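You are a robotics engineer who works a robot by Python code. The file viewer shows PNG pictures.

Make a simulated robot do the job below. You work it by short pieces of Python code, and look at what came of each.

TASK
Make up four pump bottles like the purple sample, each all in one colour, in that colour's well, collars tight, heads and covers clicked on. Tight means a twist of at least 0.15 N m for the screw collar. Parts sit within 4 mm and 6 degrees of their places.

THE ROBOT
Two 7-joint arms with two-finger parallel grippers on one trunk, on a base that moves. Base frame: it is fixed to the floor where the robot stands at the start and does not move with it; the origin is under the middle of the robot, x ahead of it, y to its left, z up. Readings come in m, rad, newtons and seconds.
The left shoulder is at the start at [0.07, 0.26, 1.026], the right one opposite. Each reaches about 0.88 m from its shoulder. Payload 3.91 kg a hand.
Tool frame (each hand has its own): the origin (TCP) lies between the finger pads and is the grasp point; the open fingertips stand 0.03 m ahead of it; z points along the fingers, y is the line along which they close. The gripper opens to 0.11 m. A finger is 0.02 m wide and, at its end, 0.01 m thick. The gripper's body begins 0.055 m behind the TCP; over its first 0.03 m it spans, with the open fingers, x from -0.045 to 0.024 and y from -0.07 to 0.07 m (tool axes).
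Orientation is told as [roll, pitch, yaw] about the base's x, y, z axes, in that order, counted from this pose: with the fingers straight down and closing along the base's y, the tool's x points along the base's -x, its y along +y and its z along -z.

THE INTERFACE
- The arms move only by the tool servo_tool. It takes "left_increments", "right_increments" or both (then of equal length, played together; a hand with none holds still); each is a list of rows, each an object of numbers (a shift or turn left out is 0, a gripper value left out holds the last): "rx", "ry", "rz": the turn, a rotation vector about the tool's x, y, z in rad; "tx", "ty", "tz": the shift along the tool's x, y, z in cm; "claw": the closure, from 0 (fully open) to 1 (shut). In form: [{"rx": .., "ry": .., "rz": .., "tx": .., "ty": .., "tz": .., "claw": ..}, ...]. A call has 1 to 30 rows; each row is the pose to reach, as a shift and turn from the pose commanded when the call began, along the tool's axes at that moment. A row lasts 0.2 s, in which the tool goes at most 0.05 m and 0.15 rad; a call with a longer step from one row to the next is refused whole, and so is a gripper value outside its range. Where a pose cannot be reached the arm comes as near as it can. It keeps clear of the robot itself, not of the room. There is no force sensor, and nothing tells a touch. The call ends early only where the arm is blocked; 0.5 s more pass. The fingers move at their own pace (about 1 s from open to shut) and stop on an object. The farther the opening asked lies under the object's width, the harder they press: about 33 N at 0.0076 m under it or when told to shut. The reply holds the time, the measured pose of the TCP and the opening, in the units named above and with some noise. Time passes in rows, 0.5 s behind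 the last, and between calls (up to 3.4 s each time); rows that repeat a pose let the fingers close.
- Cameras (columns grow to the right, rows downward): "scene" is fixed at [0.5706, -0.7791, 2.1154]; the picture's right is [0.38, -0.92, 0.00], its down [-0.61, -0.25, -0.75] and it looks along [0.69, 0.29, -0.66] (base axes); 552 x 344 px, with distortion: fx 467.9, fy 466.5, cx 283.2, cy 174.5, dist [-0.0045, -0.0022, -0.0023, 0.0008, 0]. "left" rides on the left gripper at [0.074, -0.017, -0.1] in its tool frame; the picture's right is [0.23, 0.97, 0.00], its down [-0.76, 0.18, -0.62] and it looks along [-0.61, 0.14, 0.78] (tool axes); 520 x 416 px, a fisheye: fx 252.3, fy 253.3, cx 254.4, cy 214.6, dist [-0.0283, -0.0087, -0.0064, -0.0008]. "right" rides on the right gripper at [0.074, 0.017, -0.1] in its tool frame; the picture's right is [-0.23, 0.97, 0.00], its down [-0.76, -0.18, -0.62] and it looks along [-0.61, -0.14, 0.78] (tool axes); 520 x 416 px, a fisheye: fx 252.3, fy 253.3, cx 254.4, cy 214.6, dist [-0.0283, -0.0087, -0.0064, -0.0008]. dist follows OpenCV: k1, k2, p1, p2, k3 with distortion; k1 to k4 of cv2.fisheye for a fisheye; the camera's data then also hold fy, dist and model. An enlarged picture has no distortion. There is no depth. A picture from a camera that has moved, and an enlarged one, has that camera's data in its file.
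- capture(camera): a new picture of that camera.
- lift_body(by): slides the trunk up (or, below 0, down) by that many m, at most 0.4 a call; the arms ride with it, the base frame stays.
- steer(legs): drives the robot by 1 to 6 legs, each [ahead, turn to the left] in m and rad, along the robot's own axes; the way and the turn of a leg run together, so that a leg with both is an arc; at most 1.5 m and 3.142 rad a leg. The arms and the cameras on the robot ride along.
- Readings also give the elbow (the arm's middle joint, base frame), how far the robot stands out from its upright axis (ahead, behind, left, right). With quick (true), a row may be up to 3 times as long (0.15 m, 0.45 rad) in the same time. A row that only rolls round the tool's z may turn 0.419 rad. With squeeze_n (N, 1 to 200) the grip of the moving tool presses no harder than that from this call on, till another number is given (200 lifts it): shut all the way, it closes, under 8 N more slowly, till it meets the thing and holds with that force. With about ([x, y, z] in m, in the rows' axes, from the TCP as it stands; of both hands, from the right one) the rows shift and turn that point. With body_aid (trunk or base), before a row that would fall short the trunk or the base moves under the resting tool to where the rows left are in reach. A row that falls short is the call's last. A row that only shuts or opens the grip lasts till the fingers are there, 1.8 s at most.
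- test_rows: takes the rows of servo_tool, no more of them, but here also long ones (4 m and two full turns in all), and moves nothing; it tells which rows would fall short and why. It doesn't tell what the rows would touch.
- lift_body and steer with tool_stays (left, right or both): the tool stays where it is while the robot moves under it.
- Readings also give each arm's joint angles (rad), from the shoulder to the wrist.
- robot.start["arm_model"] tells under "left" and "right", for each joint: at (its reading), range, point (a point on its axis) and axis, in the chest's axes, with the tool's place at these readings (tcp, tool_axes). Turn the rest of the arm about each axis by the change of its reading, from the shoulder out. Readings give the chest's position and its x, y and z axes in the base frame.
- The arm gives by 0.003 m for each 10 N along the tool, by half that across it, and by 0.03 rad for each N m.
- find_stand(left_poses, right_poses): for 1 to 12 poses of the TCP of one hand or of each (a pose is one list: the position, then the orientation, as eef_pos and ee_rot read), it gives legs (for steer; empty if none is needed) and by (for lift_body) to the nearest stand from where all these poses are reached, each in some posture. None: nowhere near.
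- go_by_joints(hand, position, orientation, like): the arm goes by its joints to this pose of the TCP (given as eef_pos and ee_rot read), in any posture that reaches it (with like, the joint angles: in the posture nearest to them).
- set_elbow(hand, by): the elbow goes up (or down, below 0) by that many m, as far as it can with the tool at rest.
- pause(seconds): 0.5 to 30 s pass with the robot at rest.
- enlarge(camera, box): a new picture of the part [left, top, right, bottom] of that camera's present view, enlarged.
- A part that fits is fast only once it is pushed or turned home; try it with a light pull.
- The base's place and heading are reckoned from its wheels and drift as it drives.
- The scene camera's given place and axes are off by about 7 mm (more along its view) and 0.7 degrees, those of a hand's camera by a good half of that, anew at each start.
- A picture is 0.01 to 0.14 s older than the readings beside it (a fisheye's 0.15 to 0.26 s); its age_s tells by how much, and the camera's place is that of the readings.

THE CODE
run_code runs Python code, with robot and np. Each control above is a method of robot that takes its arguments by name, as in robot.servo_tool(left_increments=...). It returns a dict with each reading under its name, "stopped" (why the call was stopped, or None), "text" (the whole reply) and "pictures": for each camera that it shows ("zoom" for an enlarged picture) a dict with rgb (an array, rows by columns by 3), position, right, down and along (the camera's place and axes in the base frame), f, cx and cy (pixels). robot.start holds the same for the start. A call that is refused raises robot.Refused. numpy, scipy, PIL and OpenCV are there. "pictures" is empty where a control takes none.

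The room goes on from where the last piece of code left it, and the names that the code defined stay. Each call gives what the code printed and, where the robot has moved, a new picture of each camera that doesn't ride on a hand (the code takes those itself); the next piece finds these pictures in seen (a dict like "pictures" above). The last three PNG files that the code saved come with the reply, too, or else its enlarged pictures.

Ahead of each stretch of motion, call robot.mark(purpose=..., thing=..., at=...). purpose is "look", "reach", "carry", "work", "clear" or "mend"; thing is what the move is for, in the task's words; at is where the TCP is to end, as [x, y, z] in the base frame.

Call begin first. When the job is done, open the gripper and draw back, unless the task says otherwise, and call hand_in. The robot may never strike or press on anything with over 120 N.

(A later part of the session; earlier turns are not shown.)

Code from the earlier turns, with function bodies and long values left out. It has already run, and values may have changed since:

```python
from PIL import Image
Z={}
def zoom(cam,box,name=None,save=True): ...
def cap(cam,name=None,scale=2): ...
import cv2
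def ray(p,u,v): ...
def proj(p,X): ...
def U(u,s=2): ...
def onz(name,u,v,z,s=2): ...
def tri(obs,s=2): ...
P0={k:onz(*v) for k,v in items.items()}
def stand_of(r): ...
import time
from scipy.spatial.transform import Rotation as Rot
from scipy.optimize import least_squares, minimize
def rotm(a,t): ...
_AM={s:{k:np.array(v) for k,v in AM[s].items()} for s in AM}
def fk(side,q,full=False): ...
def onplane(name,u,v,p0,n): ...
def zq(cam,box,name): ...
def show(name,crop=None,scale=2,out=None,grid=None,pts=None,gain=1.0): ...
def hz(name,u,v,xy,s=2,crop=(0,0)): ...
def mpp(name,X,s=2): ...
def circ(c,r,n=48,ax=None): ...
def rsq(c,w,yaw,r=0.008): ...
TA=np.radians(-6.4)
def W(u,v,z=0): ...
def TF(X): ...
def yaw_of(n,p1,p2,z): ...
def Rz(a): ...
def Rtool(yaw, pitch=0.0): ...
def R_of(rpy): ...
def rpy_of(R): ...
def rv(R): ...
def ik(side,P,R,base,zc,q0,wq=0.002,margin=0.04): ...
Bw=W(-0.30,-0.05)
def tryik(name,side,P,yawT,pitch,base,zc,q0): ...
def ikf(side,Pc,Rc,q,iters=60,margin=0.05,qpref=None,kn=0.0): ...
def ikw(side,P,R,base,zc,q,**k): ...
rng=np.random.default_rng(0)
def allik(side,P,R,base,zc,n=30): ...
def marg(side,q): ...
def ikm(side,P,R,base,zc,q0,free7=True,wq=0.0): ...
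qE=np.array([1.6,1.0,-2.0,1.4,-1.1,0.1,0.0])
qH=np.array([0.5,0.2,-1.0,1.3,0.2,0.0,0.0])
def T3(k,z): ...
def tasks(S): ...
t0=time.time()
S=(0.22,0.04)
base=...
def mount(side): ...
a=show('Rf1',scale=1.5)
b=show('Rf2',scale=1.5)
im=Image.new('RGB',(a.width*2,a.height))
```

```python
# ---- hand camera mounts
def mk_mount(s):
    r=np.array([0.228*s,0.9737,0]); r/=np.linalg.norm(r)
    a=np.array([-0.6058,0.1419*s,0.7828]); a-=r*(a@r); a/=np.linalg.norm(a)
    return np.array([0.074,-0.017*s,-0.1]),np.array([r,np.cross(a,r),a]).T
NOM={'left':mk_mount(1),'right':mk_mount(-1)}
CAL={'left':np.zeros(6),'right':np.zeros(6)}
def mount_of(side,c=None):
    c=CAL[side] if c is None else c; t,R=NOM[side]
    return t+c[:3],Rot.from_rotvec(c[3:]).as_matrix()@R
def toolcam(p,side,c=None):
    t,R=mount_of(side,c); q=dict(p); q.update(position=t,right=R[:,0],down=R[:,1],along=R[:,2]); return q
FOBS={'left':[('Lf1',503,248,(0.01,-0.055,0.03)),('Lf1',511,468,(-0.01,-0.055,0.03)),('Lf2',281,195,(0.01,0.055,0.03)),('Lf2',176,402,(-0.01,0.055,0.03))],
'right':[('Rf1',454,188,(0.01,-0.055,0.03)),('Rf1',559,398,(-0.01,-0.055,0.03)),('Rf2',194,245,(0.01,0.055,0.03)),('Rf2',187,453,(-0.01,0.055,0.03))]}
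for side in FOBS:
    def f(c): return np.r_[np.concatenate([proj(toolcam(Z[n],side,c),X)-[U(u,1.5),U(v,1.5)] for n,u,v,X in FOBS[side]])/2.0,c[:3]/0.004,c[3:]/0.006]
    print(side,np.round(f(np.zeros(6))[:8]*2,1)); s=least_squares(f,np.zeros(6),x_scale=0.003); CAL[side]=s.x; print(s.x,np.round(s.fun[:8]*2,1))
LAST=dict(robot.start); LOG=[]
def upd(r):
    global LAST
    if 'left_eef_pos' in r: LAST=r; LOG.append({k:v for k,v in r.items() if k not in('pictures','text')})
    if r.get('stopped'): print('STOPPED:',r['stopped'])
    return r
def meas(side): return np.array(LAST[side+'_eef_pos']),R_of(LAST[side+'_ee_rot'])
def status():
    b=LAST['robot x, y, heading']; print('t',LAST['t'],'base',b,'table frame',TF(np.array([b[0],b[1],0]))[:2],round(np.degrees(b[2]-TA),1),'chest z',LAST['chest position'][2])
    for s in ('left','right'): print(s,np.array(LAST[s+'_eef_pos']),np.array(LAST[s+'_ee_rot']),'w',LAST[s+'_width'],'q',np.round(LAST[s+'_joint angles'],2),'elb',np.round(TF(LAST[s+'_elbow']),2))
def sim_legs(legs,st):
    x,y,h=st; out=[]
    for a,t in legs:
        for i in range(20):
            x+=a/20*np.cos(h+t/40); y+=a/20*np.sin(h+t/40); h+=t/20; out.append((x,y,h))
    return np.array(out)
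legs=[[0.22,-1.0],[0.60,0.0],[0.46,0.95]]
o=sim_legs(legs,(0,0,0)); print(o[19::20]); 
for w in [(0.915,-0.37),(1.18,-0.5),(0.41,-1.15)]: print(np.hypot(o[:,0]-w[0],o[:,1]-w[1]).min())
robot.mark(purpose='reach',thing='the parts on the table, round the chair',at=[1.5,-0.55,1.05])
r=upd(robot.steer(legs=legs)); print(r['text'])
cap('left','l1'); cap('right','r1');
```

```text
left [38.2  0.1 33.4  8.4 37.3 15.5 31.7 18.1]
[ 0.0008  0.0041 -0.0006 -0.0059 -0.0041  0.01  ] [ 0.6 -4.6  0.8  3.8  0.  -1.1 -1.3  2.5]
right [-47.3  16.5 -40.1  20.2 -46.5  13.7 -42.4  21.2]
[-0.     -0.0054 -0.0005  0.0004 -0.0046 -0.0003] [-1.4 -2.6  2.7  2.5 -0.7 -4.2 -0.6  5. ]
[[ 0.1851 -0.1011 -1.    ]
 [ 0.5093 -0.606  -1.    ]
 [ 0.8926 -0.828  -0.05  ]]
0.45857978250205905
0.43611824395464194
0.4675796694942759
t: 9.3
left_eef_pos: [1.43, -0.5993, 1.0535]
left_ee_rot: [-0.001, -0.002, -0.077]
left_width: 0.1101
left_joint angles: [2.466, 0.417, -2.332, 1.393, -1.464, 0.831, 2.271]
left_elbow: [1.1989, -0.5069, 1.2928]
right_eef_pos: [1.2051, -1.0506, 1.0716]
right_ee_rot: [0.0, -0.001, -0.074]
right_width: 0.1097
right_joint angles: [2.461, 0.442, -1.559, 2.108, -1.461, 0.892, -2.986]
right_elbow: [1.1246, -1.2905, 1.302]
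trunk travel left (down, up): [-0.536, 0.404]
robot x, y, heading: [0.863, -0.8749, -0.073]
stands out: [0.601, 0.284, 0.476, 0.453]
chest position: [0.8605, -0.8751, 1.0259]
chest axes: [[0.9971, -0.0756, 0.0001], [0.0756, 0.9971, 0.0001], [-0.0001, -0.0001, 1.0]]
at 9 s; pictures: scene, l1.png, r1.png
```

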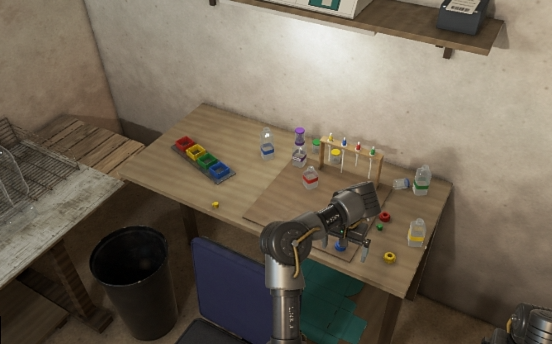

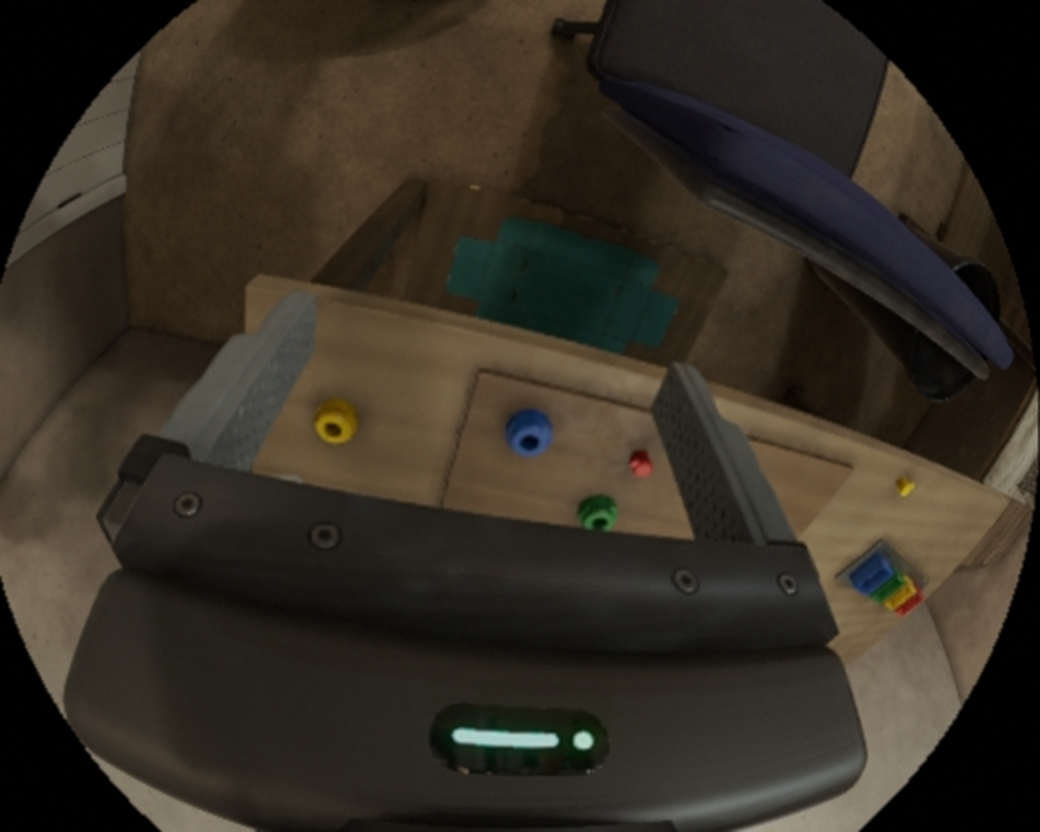

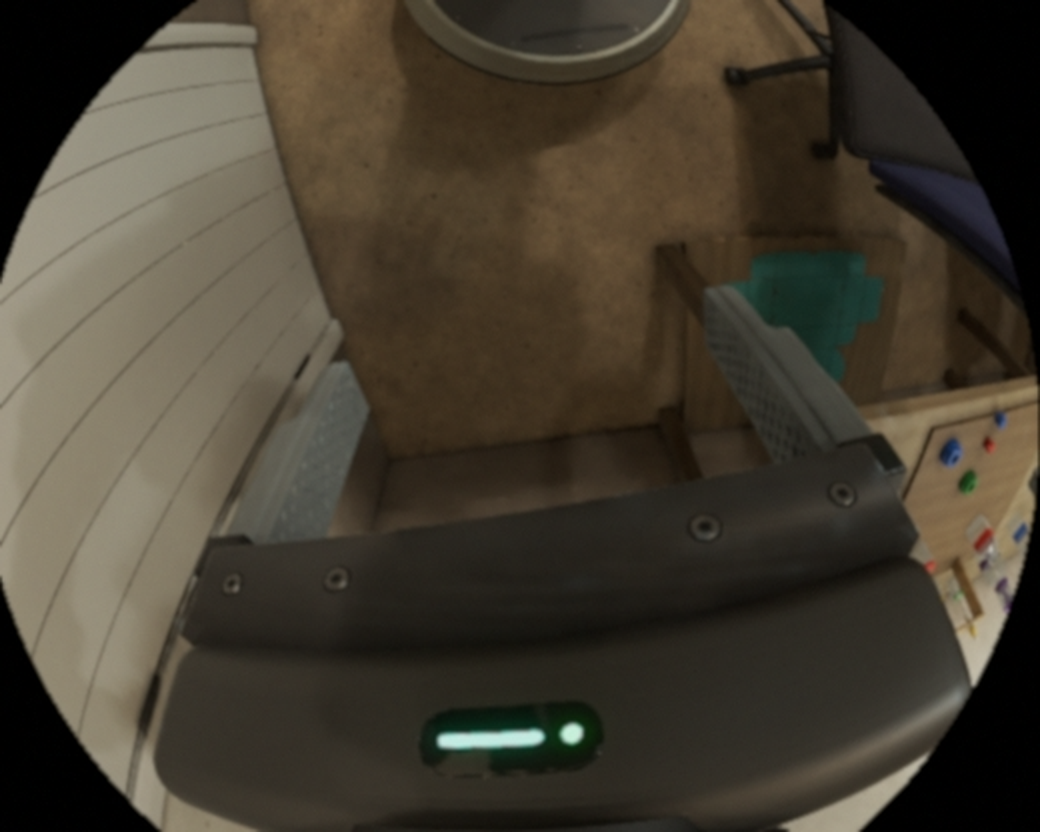

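```python
def toolpose(p,side):
    Rc=np.array([p['right'],p['down'],p['along']]).T; u,_,vt=np.linalg.svd(Rc); Rc=u@vt
    t,R=NOM[side]; Rt=Rc@R.T; return np.array(p['position'])-Rt@t,Rt
def worldcam(p,side,P,Rt,c=None):
    t,R=mount_of(side,c); Rc=Rt@R; q=dict(p); q.update(position=P+Rt@t,right=Rc[:,0],down=Rc[:,1],along=Rc[:,2]); return q
def fkw(side,r=None):
    r=r or LAST; Rb=np.array(r['chest axes']).T; p,T=fk(side,np.array(r[side+'_joint angles'])); return np.array(r['chest position'])+Rb@p,Rb@T
def fix(name,side):
    p=Z[name]
    if 'tool' not in p: p['tool']=toolpose(p,side); p['side']=side
    Z[name]=worldcam(p,side,*p['tool']); return Z[name]
fix('l1','left'); fix('r1','right')
for s,n in (('left','l1'),('right','r1')): print(Z[n]['tool'][0],meas(s)[0],fkw(s)[0])
for n,o in {'c_blue':[('l1',530,441),('r1',954,456)],'c_green':[('l1',600,522),('r1',970,485)],'h_red':[('l1',642,468),('r1',991,445)],'board corner':[('l1',478,374),('r1',933,429)],'wheel':[('l1',563,30),('r1',737,75)],'leg':[('l1',408,181),('r1',658,246)],'back':[('l1',603,86),('r1',871,168)]}.items():
    X,e=tri(o); print(n,X,e,TF(X))
print('corner',onz('l1',248,286,0.795),onz('l1',1008,502,0.795),'cY',onz('l1',333,429,0.817),'hY',onz('l1',907,489,0.815))
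print('scene+left',tri([('l1',530,441),('d',695,524)]),tri([('l1',333,429),('e',433,548)]))
print('wheel',onz('l1',554,28,0.03),onz('r1',726,75,0.03),'leg',onz('l1',408,181,0),onz('r1',658,246,0))
print('wall',onz('r1',388,456,0),onz('r1',655,424,0),onz('r1',258,45,0))
print('base rim',[onz('r1',u,v,0.1)[:2]-LAST['robot x, y, heading'][:2] for u,v in [(410,10),(545,82),(688,10)]])
```

```text
[ 1.4325 -0.5993  1.0544] [ 1.43   -0.5993  1.0535] [ 1.4298 -0.5992  1.0534]
[ 1.2046 -1.0513  1.072 ] [ 1.2051 -1.0506  1.0716] [ 1.2039 -1.0521  1.0721]
c_blue [ 1.6282 -0.547   0.8246] [0.0012, 0.0012] [0.0462 0.2627 0.8246]
c_green [ 1.7267 -0.4573  0.8224] [0.001, 0.001] [0.134  0.3629 0.8224]
h_red [ 1.6466 -0.4379  0.8232] [0.0018, 0.0018] [0.0523 0.3732 0.8232]
board corner [ 1.5793 -0.5976  0.8051] [0.0016, 0.0016] [0.0032 0.207  0.8051]
wheel [ 1.1866 -0.5113  0.025 ] [0.0033, 0.0033] [-0.3966  0.2491  0.025 ]
leg [ 1.589  -0.7979  0.0042] [0.0029, 0.0029] [0.0352 0.0091 0.0042]
back [ 1.3251 -0.4873  0.48  ] [0.0009, 0.0009] [-0.2617  0.2883  0.48  ]
corner [ 1.5225 -0.8007  0.795 ] [1.6878 0.4745 0.795 ] cY [ 1.6473 -0.7226  0.817 ] hY [ 1.6534 -0.0262  0.815 ]
scene+left (array([ 0.1533, -0.8665,  2.6119]), [0.0003, 0.0003]) (array([ 1.6665, -0.7269,  0.8106]), [0.0103, 0.0103])
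wheel [ 1.1892 -0.5323  0.03  ] [ 1.1817 -0.5408  0.03  ] leg [ 1.5925 -0.8     0.    ] [ 1.5878 -0.7959  0.    ]
wall [ 2.0142 -1.7196  0.    ] [ 2.1404 -0.8896  0.    ] [ 0.7498 -1.5343  0.    ]
base rim [array([ 0.0139, -0.2869]), array([ 0.2663, -0.0851]), array([0.1524, 0.2602])]
at 9 s; pictures: none, as the robot has not moved
```

```python
st=LAST['robot x, y, heading']
legs=[[0.09,0.175],[0.30,0.0],[0.0,-0.525]]
o=sim_legs(legs,st); print(o[19::20]); print(np.hypot(o[:,0]-1.185,o[:,1]+0.537).min())
robot.mark(purpose='reach',thing='the parts on the table',at=[1.88,-0.78,1.05])
r=upd(robot.steer(legs=legs)); status()
cap('left','l2'); cap('right','r2'); fix('l2','left'); fix('r2','right');
```

```text
[[ 0.9529 -0.8736  0.102 ]
 [ 1.2513 -0.843   0.102 ]
 [ 1.2513 -0.843  -0.423 ]]
0.3112487929038323
STOPPED: stopped in leg 2: the robot was blocked; the commanded pose is now the measured one
t 17.8 base [1.1966, -0.8477, 0.112] table frame [-0.3492 -0.0841] 12.8 chest z 1.0254
left [ 1.7021 -0.4714  1.0531] [0.    0.002 0.111] w 0.1101 q [ 2.47  0.42 -2.33  1.39 -1.46  0.83  2.27] elb [-0.14  0.36  1.29]
right [ 1.5647 -0.9572  1.0701] [-0.001  0.002  0.112] w 0.1097 q [ 2.46  0.44 -1.56  2.11 -1.46  0.89 -2.98] elb [ 0.02 -0.4   1.3 ]
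at 18 s; pictures: scene, l2.png, r2.png
```

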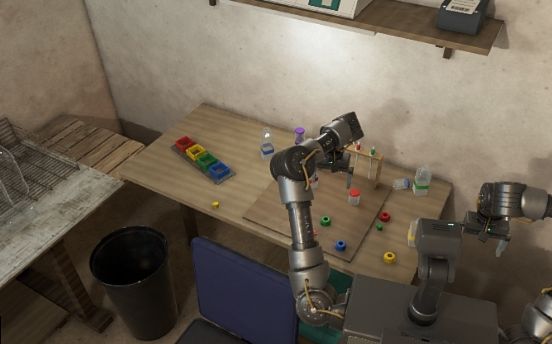

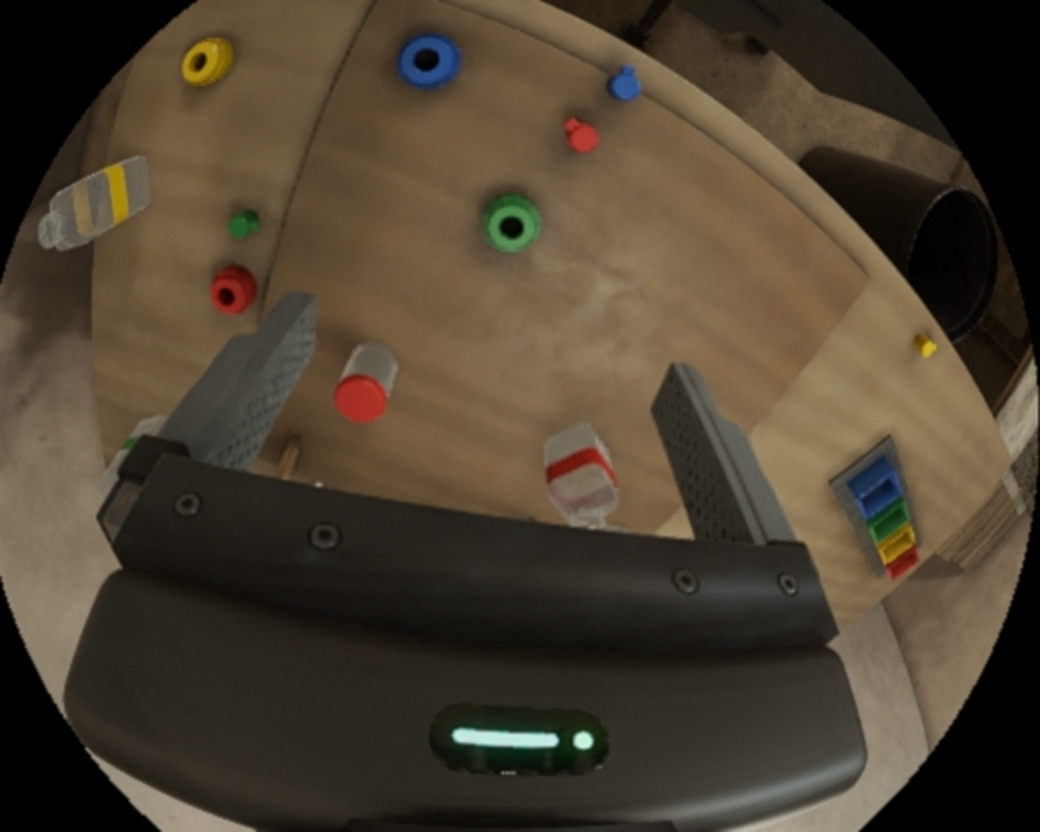

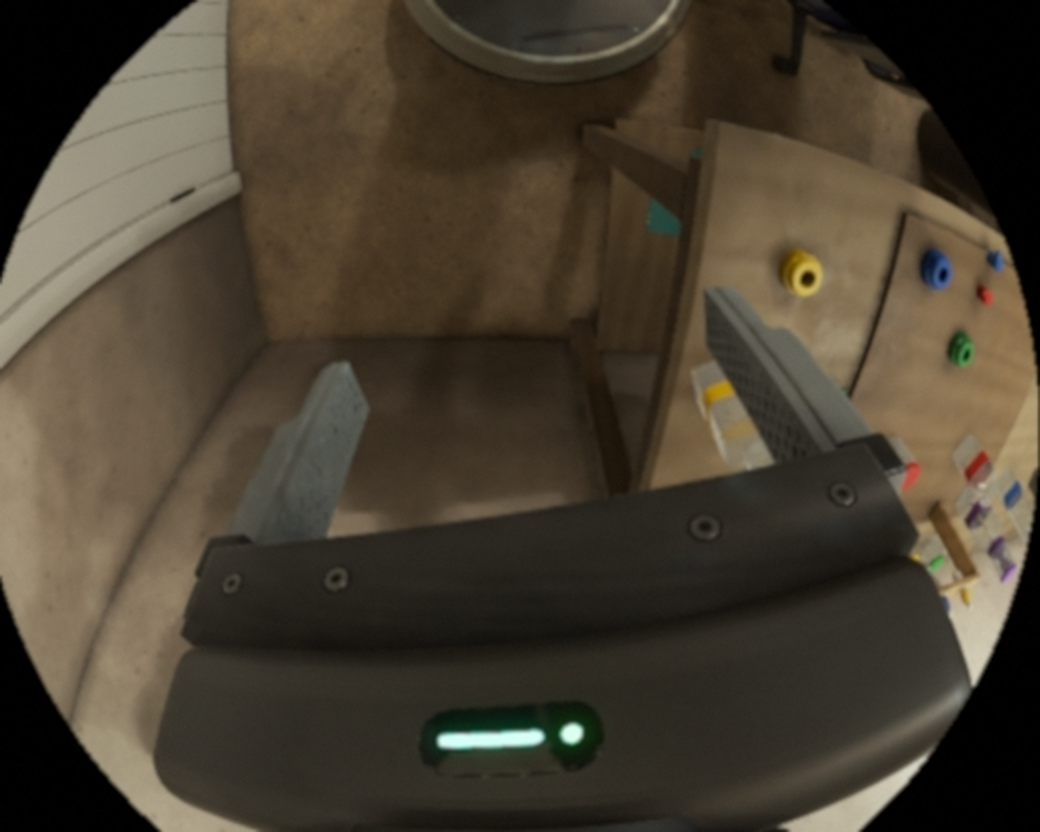

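```python
print(r['text'])
zoom('scene',[170,200,450,344],'t1')
zoom('right',[200,0,460,70],'t2')
zoom('left',[250,0,450,70],'t3')
a=Z['s0']['rgb'].astype(float); b=cap('scene')['rgb'].astype(float)
g=lambda x: cv2.cvtColor(x.astype(np.float32),cv2.COLOR_RGB2GRAY)
print('chair shift px',cv2.phaseCorrelate(g(a[230:340,180:260]),g(b[230:340,180:260])))
```

```text
t: 17.8
left_eef_pos: [1.7021, -0.4714, 1.0531]
left_ee_rot: [0.0, 0.002, 0.111]
left_width: 0.1101
left_joint angles: [2.466, 0.417, -2.33, 1.393, -1.464, 0.831, 2.271]
left_elbow: [1.4552, -0.4258, 1.2914]
right_eef_pos: [1.5647, -0.9572, 1.0701]
right_ee_rot: [-0.001, 0.002, 0.112]
right_width: 0.1097
right_joint angles: [2.459, 0.442, -1.557, 2.11, -1.461, 0.89, -2.985]
right_elbow: [1.5286, -1.2077, 1.3024]
trunk travel left (down, up): [-0.536, 0.404]
robot x, y, heading: [1.1966, -0.8477, 0.112]
stands out: [0.602, 0.284, 0.477, 0.453]
chest position: [1.1937, -0.8481, 1.0254]
chest axes: [[0.9938, 0.1113, -0.0008], [-0.1113, 0.9938, 0.0], [0.0008, 0.0001, 1.0]]
stopped in leg 2: the robot was blocked; the commanded pose is now the measured one
chair shift px ((-0.10360528531875701, -0.06368542718698222), 0.9626240581274033)
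at 18 s; pictures: t1.png, t2.png, t3.png
```

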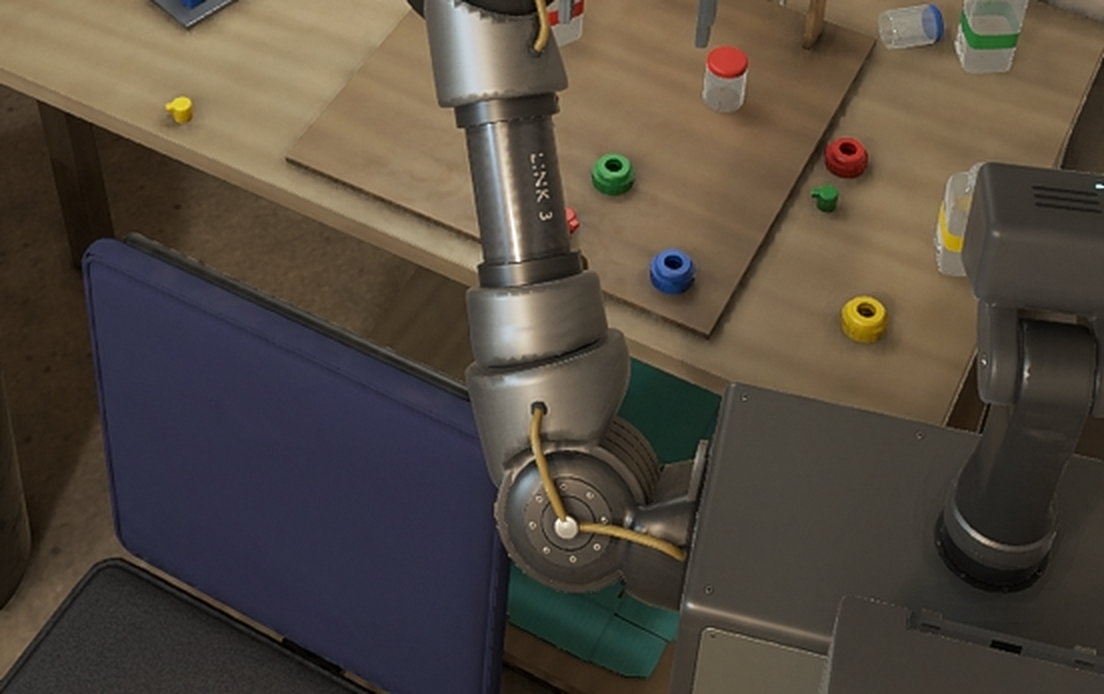

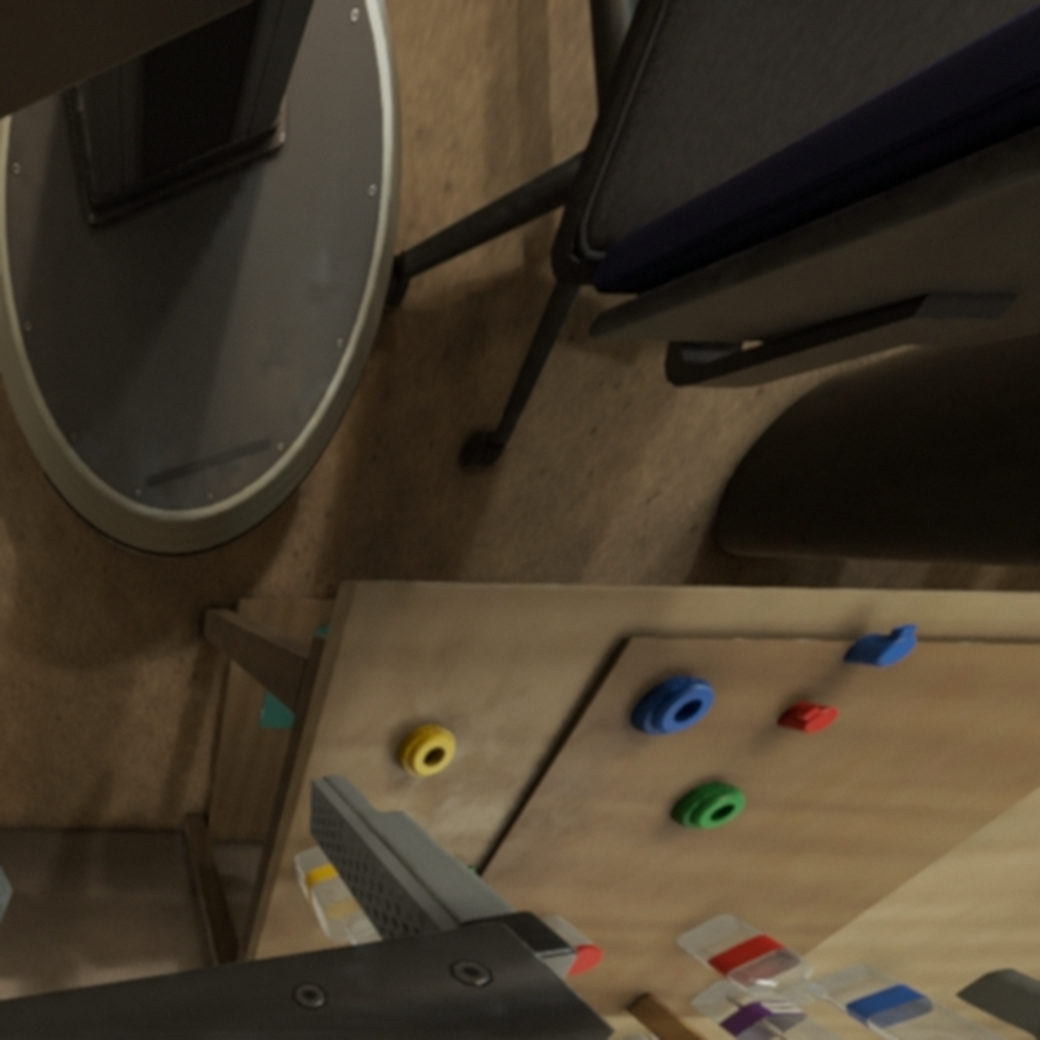

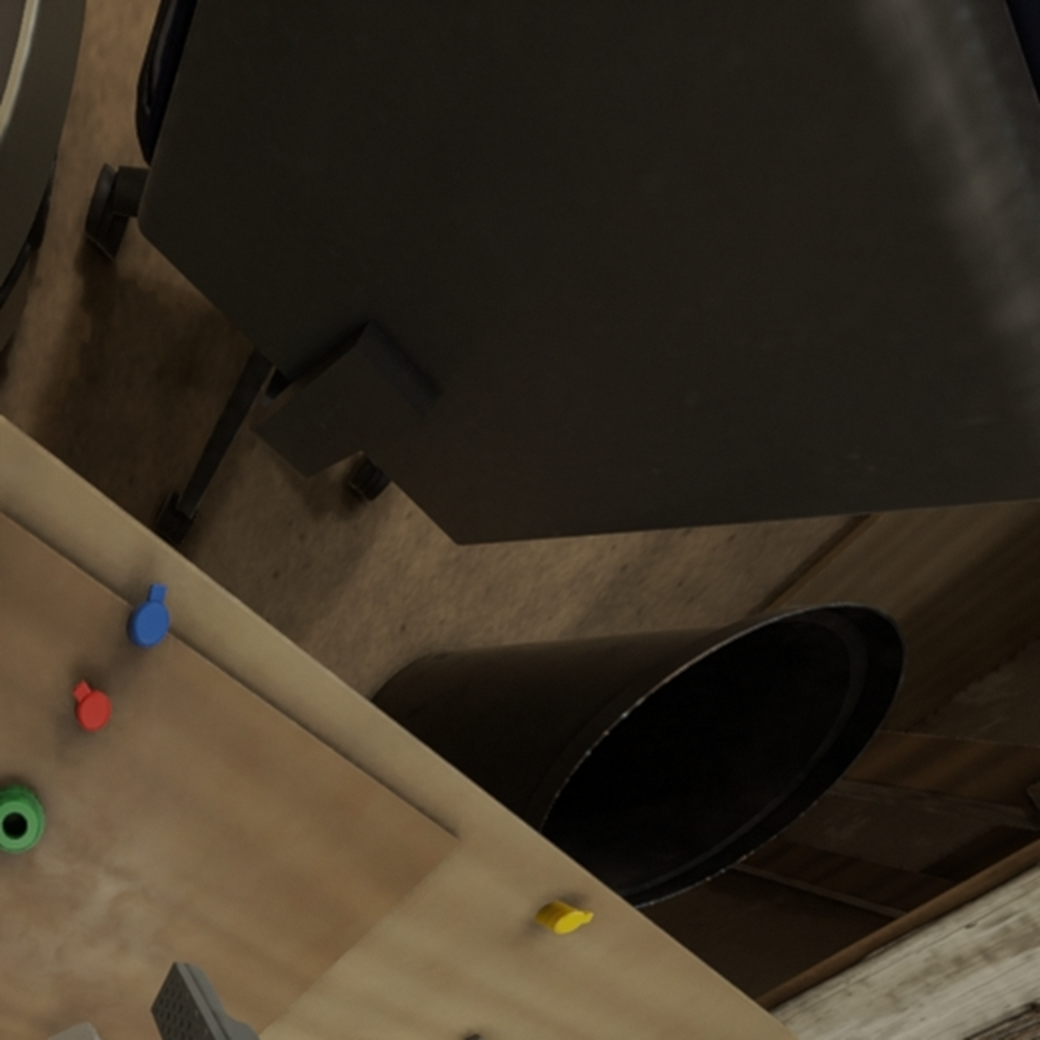

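```python
fix('t2','right'); fix('t3','left'); Z['z2r']=Z['t2']; Z['z2l']=Z['t3']; Z['z2s']=Z['t1']
b=np.array(LAST['robot x, y, heading'][:2])
for n,o in {'c_blue':[('l2',427,60),('r2',943,275)],'c_green':[('l2',511,227),('r2',966,353)],'c_yellow':[('l2',200,61),('r2',807,278)],'h_red':[('l2',584,138),('r2',988,297)],'h_blue':[('l2',625,86),('r2',999,263)],'wheel':[('z2l',105,205),('z2r',398,283)],'wheel2':[('z2l',175,518),('z2r',481,449)]}.items():
    X,e=tri(o); print(n,X,e)
print('corner',onz('z2r',355,581,0.795),'leg',onz('z2r',205,610,0))
print('wheel edge',onz('z2l',87,230,0.03),onz('z2l',100,172,0.03))
for z in (0.02,0.06,0.1,0.15,0.2):
    print(z,'base R',[round(np.linalg.norm(onz('z2r',u,v,z)[:2]-b),3) for u,v in [(402,150),(380,320),(300,490),(180,555),(60,500),(0,370)]],[round(np.linalg.norm(onz('z2l',u,v,z)[:2]-b),3) for u,v in [(85,10),(50,210),(0,308)]])
for z in (1.05,1.1,1.15): print('chest top corners',z,[Rz(-0.112)[:2,:2]@(onz('z2s',u,v,z)[:2]-b) for u,v in [(731,383),(683,605)]])
print(tri([('z2s',566,527),('z2s',566,527.1)]) if 0 else '', proj(Z['z2s'],np.array(LAST['chest position'])+np.array(LAST['chest axes']).T@[0.07,0.26,0])*2)
```

```text
c_blue [ 1.6226 -0.5462  0.8279] [0.0006, 0.0006]
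c_green [ 1.7155 -0.4596  0.8278] [0.0016, 0.0016]
c_yellow [ 1.64   -0.7204  0.817 ] [0.0003, 0.0003]
h_red [ 1.6421 -0.4362  0.8243] [0.0009, 0.0009]
h_blue [ 1.5971 -0.425   0.825 ] [0.0013, 0.0013]
wheel [ 1.199  -0.5147  0.0741] [0.0001, 0.0001]
wheel2 [ 1.3902 -0.2846  0.013 ] [0.001, 0.001]
corner [ 1.5146 -0.8004  0.795 ] leg [ 1.5816 -0.8013  0.    ]
wheel edge [ 1.2049 -0.5299  0.03  ] [ 1.1637 -0.5312  0.03  ]
0.02 base R [np.float64(0.354), np.float64(0.336), np.float64(0.313), np.float64(0.283), np.float64(0.294), np.float64(0.305)] [np.float64(0.285), np.float64(0.267), np.float64(0.249)]
0.06 base R [np.float64(0.334), np.float64(0.321), np.float64(0.306), np.float64(0.283), np.float64(0.292), np.float64(0.298)] [np.float64(0.28), np.float64(0.271), np.float64(0.258)]
0.1 base R [np.float64(0.315), np.float64(0.307), np.float64(0.3), np.float64(0.284), np.float64(0.291), np.float64(0.292)] [np.float64(0.277), np.float64(0.275), np.float64(0.267)]
0.15 base R [np.float64(0.292), np.float64(0.29), np.float64(0.293), np.float64(0.284), np.float64(0.29), np.float64(0.285)] [np.float64(0.275), np.float64(0.282), np.float64(0.279)]
0.2 base R [np.float64(0.269), np.float64(0.273), np.float64(0.286), np.float64(0.285), np.float64(0.289), np.float64(0.278)] [np.float64(0.276), np.float64(0.291), np.float64(0.291)]
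chest top corners 1.05 [array([0.1985, 0.1642]), array([0.0198, 0.1651])]
chest top corners 1.1 [array([0.1603, 0.163 ]), array([-0.0099,  0.1638])]
chest top corners 1.15 [array([0.1222, 0.1618]), array([-0.0397,  0.1625])]
 [553.1878 526.5112]
at 18 s; pictures: none, as the robot has not moved
```

```python
C0=np.array([1.5146,-0.8004,0])
# rough registration of the scene estimates to the present frame
pairs={'c_blue':[1.6226,-0.5462],'c_green':[1.7155,-0.4596],'c_yellow':[1.64,-0.7204],'h_red':[1.6421,-0.4362],'h_blue':[1.5971,-0.425]}
dd=np.mean([np.array(v)-P0[k][:2] for k,v in pairs.items()],0); print(dd)
M={k:v+np.r_[dd,-0.006] for k,v in P0.items()}
def zat(cam,X,name,half=43,ref=None):
    """enlarged picture about world point X"""
    if cam=='scene': p=Z['s0']
    else:
        p=robot.capture(camera=cam)['pictures'][cam]; p=worldcam(p,cam,*toolpose(p,cam))
    u,v=proj(p,X); H,Wd=p['rgb'].shape[:2]
    if not(0<=u<Wd and 0<=v<H): print('out of view',name,u,v); return None
    u=int(np.clip(round(u),half,Wd-half)); v=int(np.clip(round(v),half,H-half))
    q=zq(cam,[u-half,v-half,u+half,v+half],name)
    if cam!='scene': fix(name,cam)
    return Z[name]
def montage(names,out='t1',cols=3,size=400,pts=None,gain=1.0):
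    from PIL import ImageDraw
    names=[n for n in names if n in Z]; rows=(len(names)+cols-1)//cols; im=Image.new('RGB',(cols*size,rows*size))
    for i,n in enumerate(names):
        a=show(n,scale=size/Z[n]['rgb'].shape[1],pts=(pts.get(n) if isinstance(pts,dict) else pts),gain=gain); ImageDraw.Draw(a).text((3,3),n); im.paste(a,((i%cols)*size,(i//cols)*size))
    im.save(out+'.png')
nl=[];nr=[]
for k in ['c_blue','c_green','c_yellow','c_red','h_red','h_blue','h_green','h_yellow','v_red','b_red','b_yellow','well_green']:
    if zat('left',M[k],'L2_'+k,half=30 if k[0] in 'ch' else 43) is not None: nl.append('L2_'+k)
for k in ['c_blue','c_green','c_yellow','h_red','h_blue','b_red','b_yellow','sample','b_blue']:
    if zat('right',M[k]+(np.array([0,0,.07]) if k[0] in 'bs' else 0),'R2_'+k,half=30) is not None: nr.append('R2_'+k)
montage(nl,'t1',cols=4,size=380); montage(nr,'t2',cols=3,size=400)
```

```text
[-0.0242  0.0077]
at 18 s; pictures: t1.png, t2.png
```

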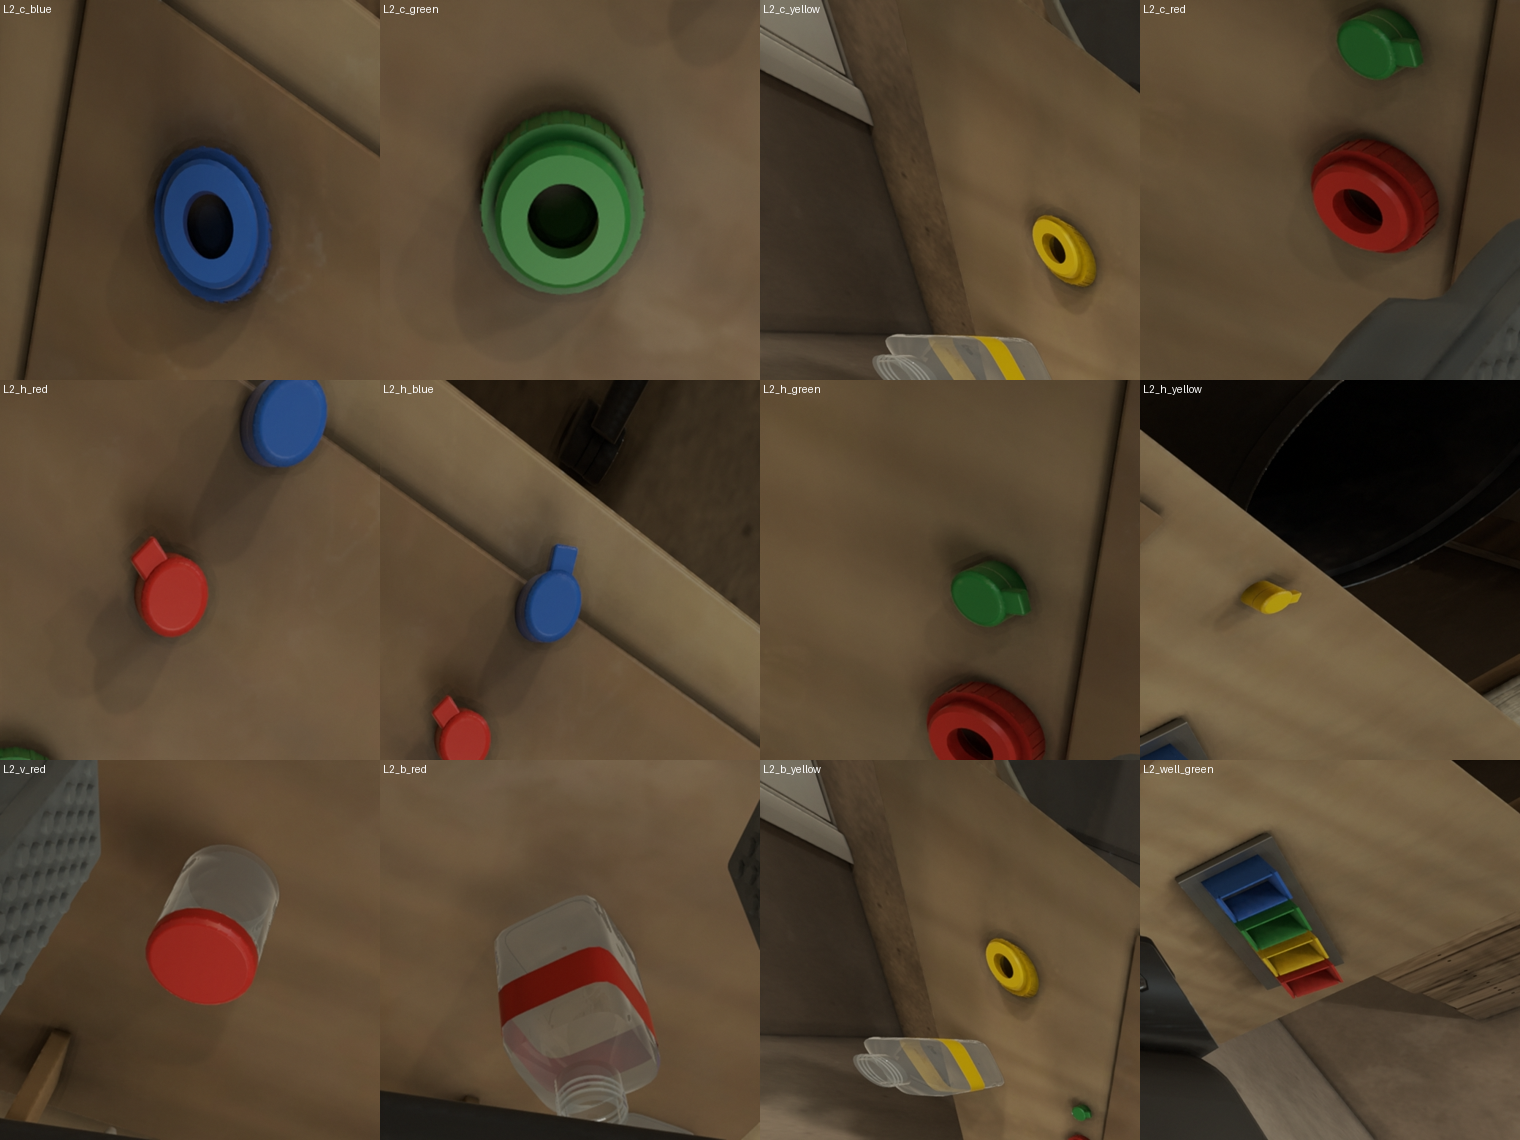

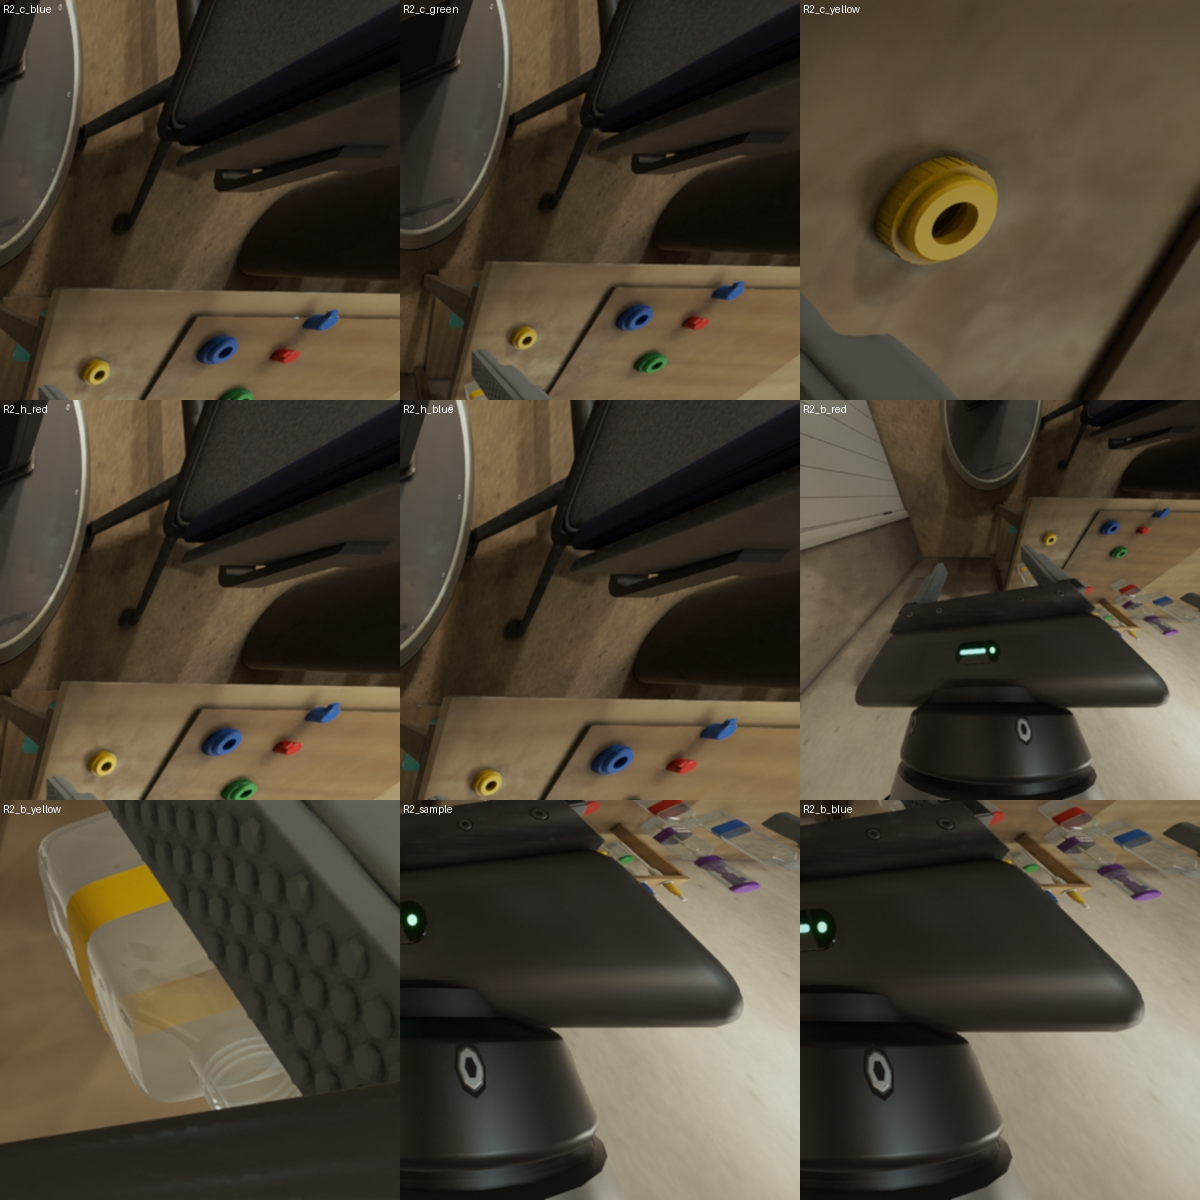

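```python
def zat(cam,X,name,rad=0.035,minhalf=12):
    if cam=='scene': p=Z['s0']
    else:
        p=robot.capture(camera=cam)['pictures'][cam]; p=worldcam(p,cam,*toolpose(p,cam))
    X=np.asarray(X,float); uv=proj(p,X); H,Wd=p['rgb'].shape[:2]
    if not(0<=uv[0]<Wd and 0<=uv[1]<H): print('out of view',name,uv); return None
    half=max(minhalf,rad/np.linalg.norm(X-p['position'])*p['f'])
    box=[int(max(0,uv[0]-half)),int(max(0,uv[1]-half)),int(min(Wd,uv[0]+half)),int(min(H,uv[1]+half))]
    q=zq(cam,box,name)
    if cam!='scene': fix(name,cam)
    return Z[name]
def boxw(P,R,x0,x1,y0,y1,z0,z1):
    c=np.array([[x0,y0,z0],[x1,y0,z0],[x1,y1,z0],[x0,y1,z0],[x0,y0,z0],[x0,y0,z1],[x1,y0,z1],[x1,y1,z1],[x0,y1,z1],[x0,y0,z1],[x1,y0,z1],[x1,y0,z0],[x1,y1,z0],[x1,y1,z1],[x0,y1,z1],[x0,y1,z0]])
    return P+c@R.T
for s in ('left','right'):
    P,R=meas(s); zat('scene',P-0.1*R[:,2],'H_'+s,rad=0.15)
    show('H_'+s,scale=2,out='t_'+s,gain=1.5,pts=[boxw(P,R,-.045,.024,-.07,.07,-.055,-.085),P+R@NOM[s][0],P+R@[0,.055,.03],P+R@[0,-.055,.03]])
zq('left',[0,230,520,416],'Lb'); 
# own-camera view of the gripper's wide part: intersect with planes x=const
for s,n in (('right','r2'),):
    q=toolcam(Z[n],s)
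    for nm,(u,v) in {'wide+ lo':(916,558),'wide+ mid':(968,690),'wide+ hi':(930,752),'wide- lo':(185,650),'wide- mid':(155,760),'bar+':(868,447),'bar-':(214,548)}.items():
        o,d=ray(q,U(u),U(v)); print(nm,[np.round(o+d*(x-o[0])/d[0],3) for x in (0.018,0.024,0.03)])
```

```text
wide+ lo [array([ 0.018,  0.056, -0.073]), array([ 0.024,  0.051, -0.076]), array([ 0.03 ,  0.046, -0.079])]
wide+ mid [array([ 0.018,  0.056, -0.096]), array([ 0.024,  0.051, -0.096]), array([ 0.03 ,  0.046, -0.097])]
wide+ hi [array([ 0.018,  0.047, -0.101]), array([ 0.024,  0.043, -0.101]), array([ 0.03 ,  0.04 , -0.101])]
wide- lo [array([ 0.018, -0.058, -0.073]), array([ 0.024, -0.051, -0.076]), array([ 0.03 , -0.043, -0.079])]
wide- mid [array([ 0.018, -0.058, -0.095]), array([ 0.024, -0.051, -0.096]), array([ 0.03 , -0.043, -0.096])]
bar+ [array([ 0.018,  0.059, -0.051]), array([ 0.024,  0.054, -0.056]), array([ 0.03 ,  0.049, -0.061])]
bar- [array([ 0.018, -0.061, -0.049]), array([ 0.024, -0.054, -0.055]), array([ 0.03 , -0.046, -0.06 ])]
at 18 s; pictures: t_left.png, t_right.png
```

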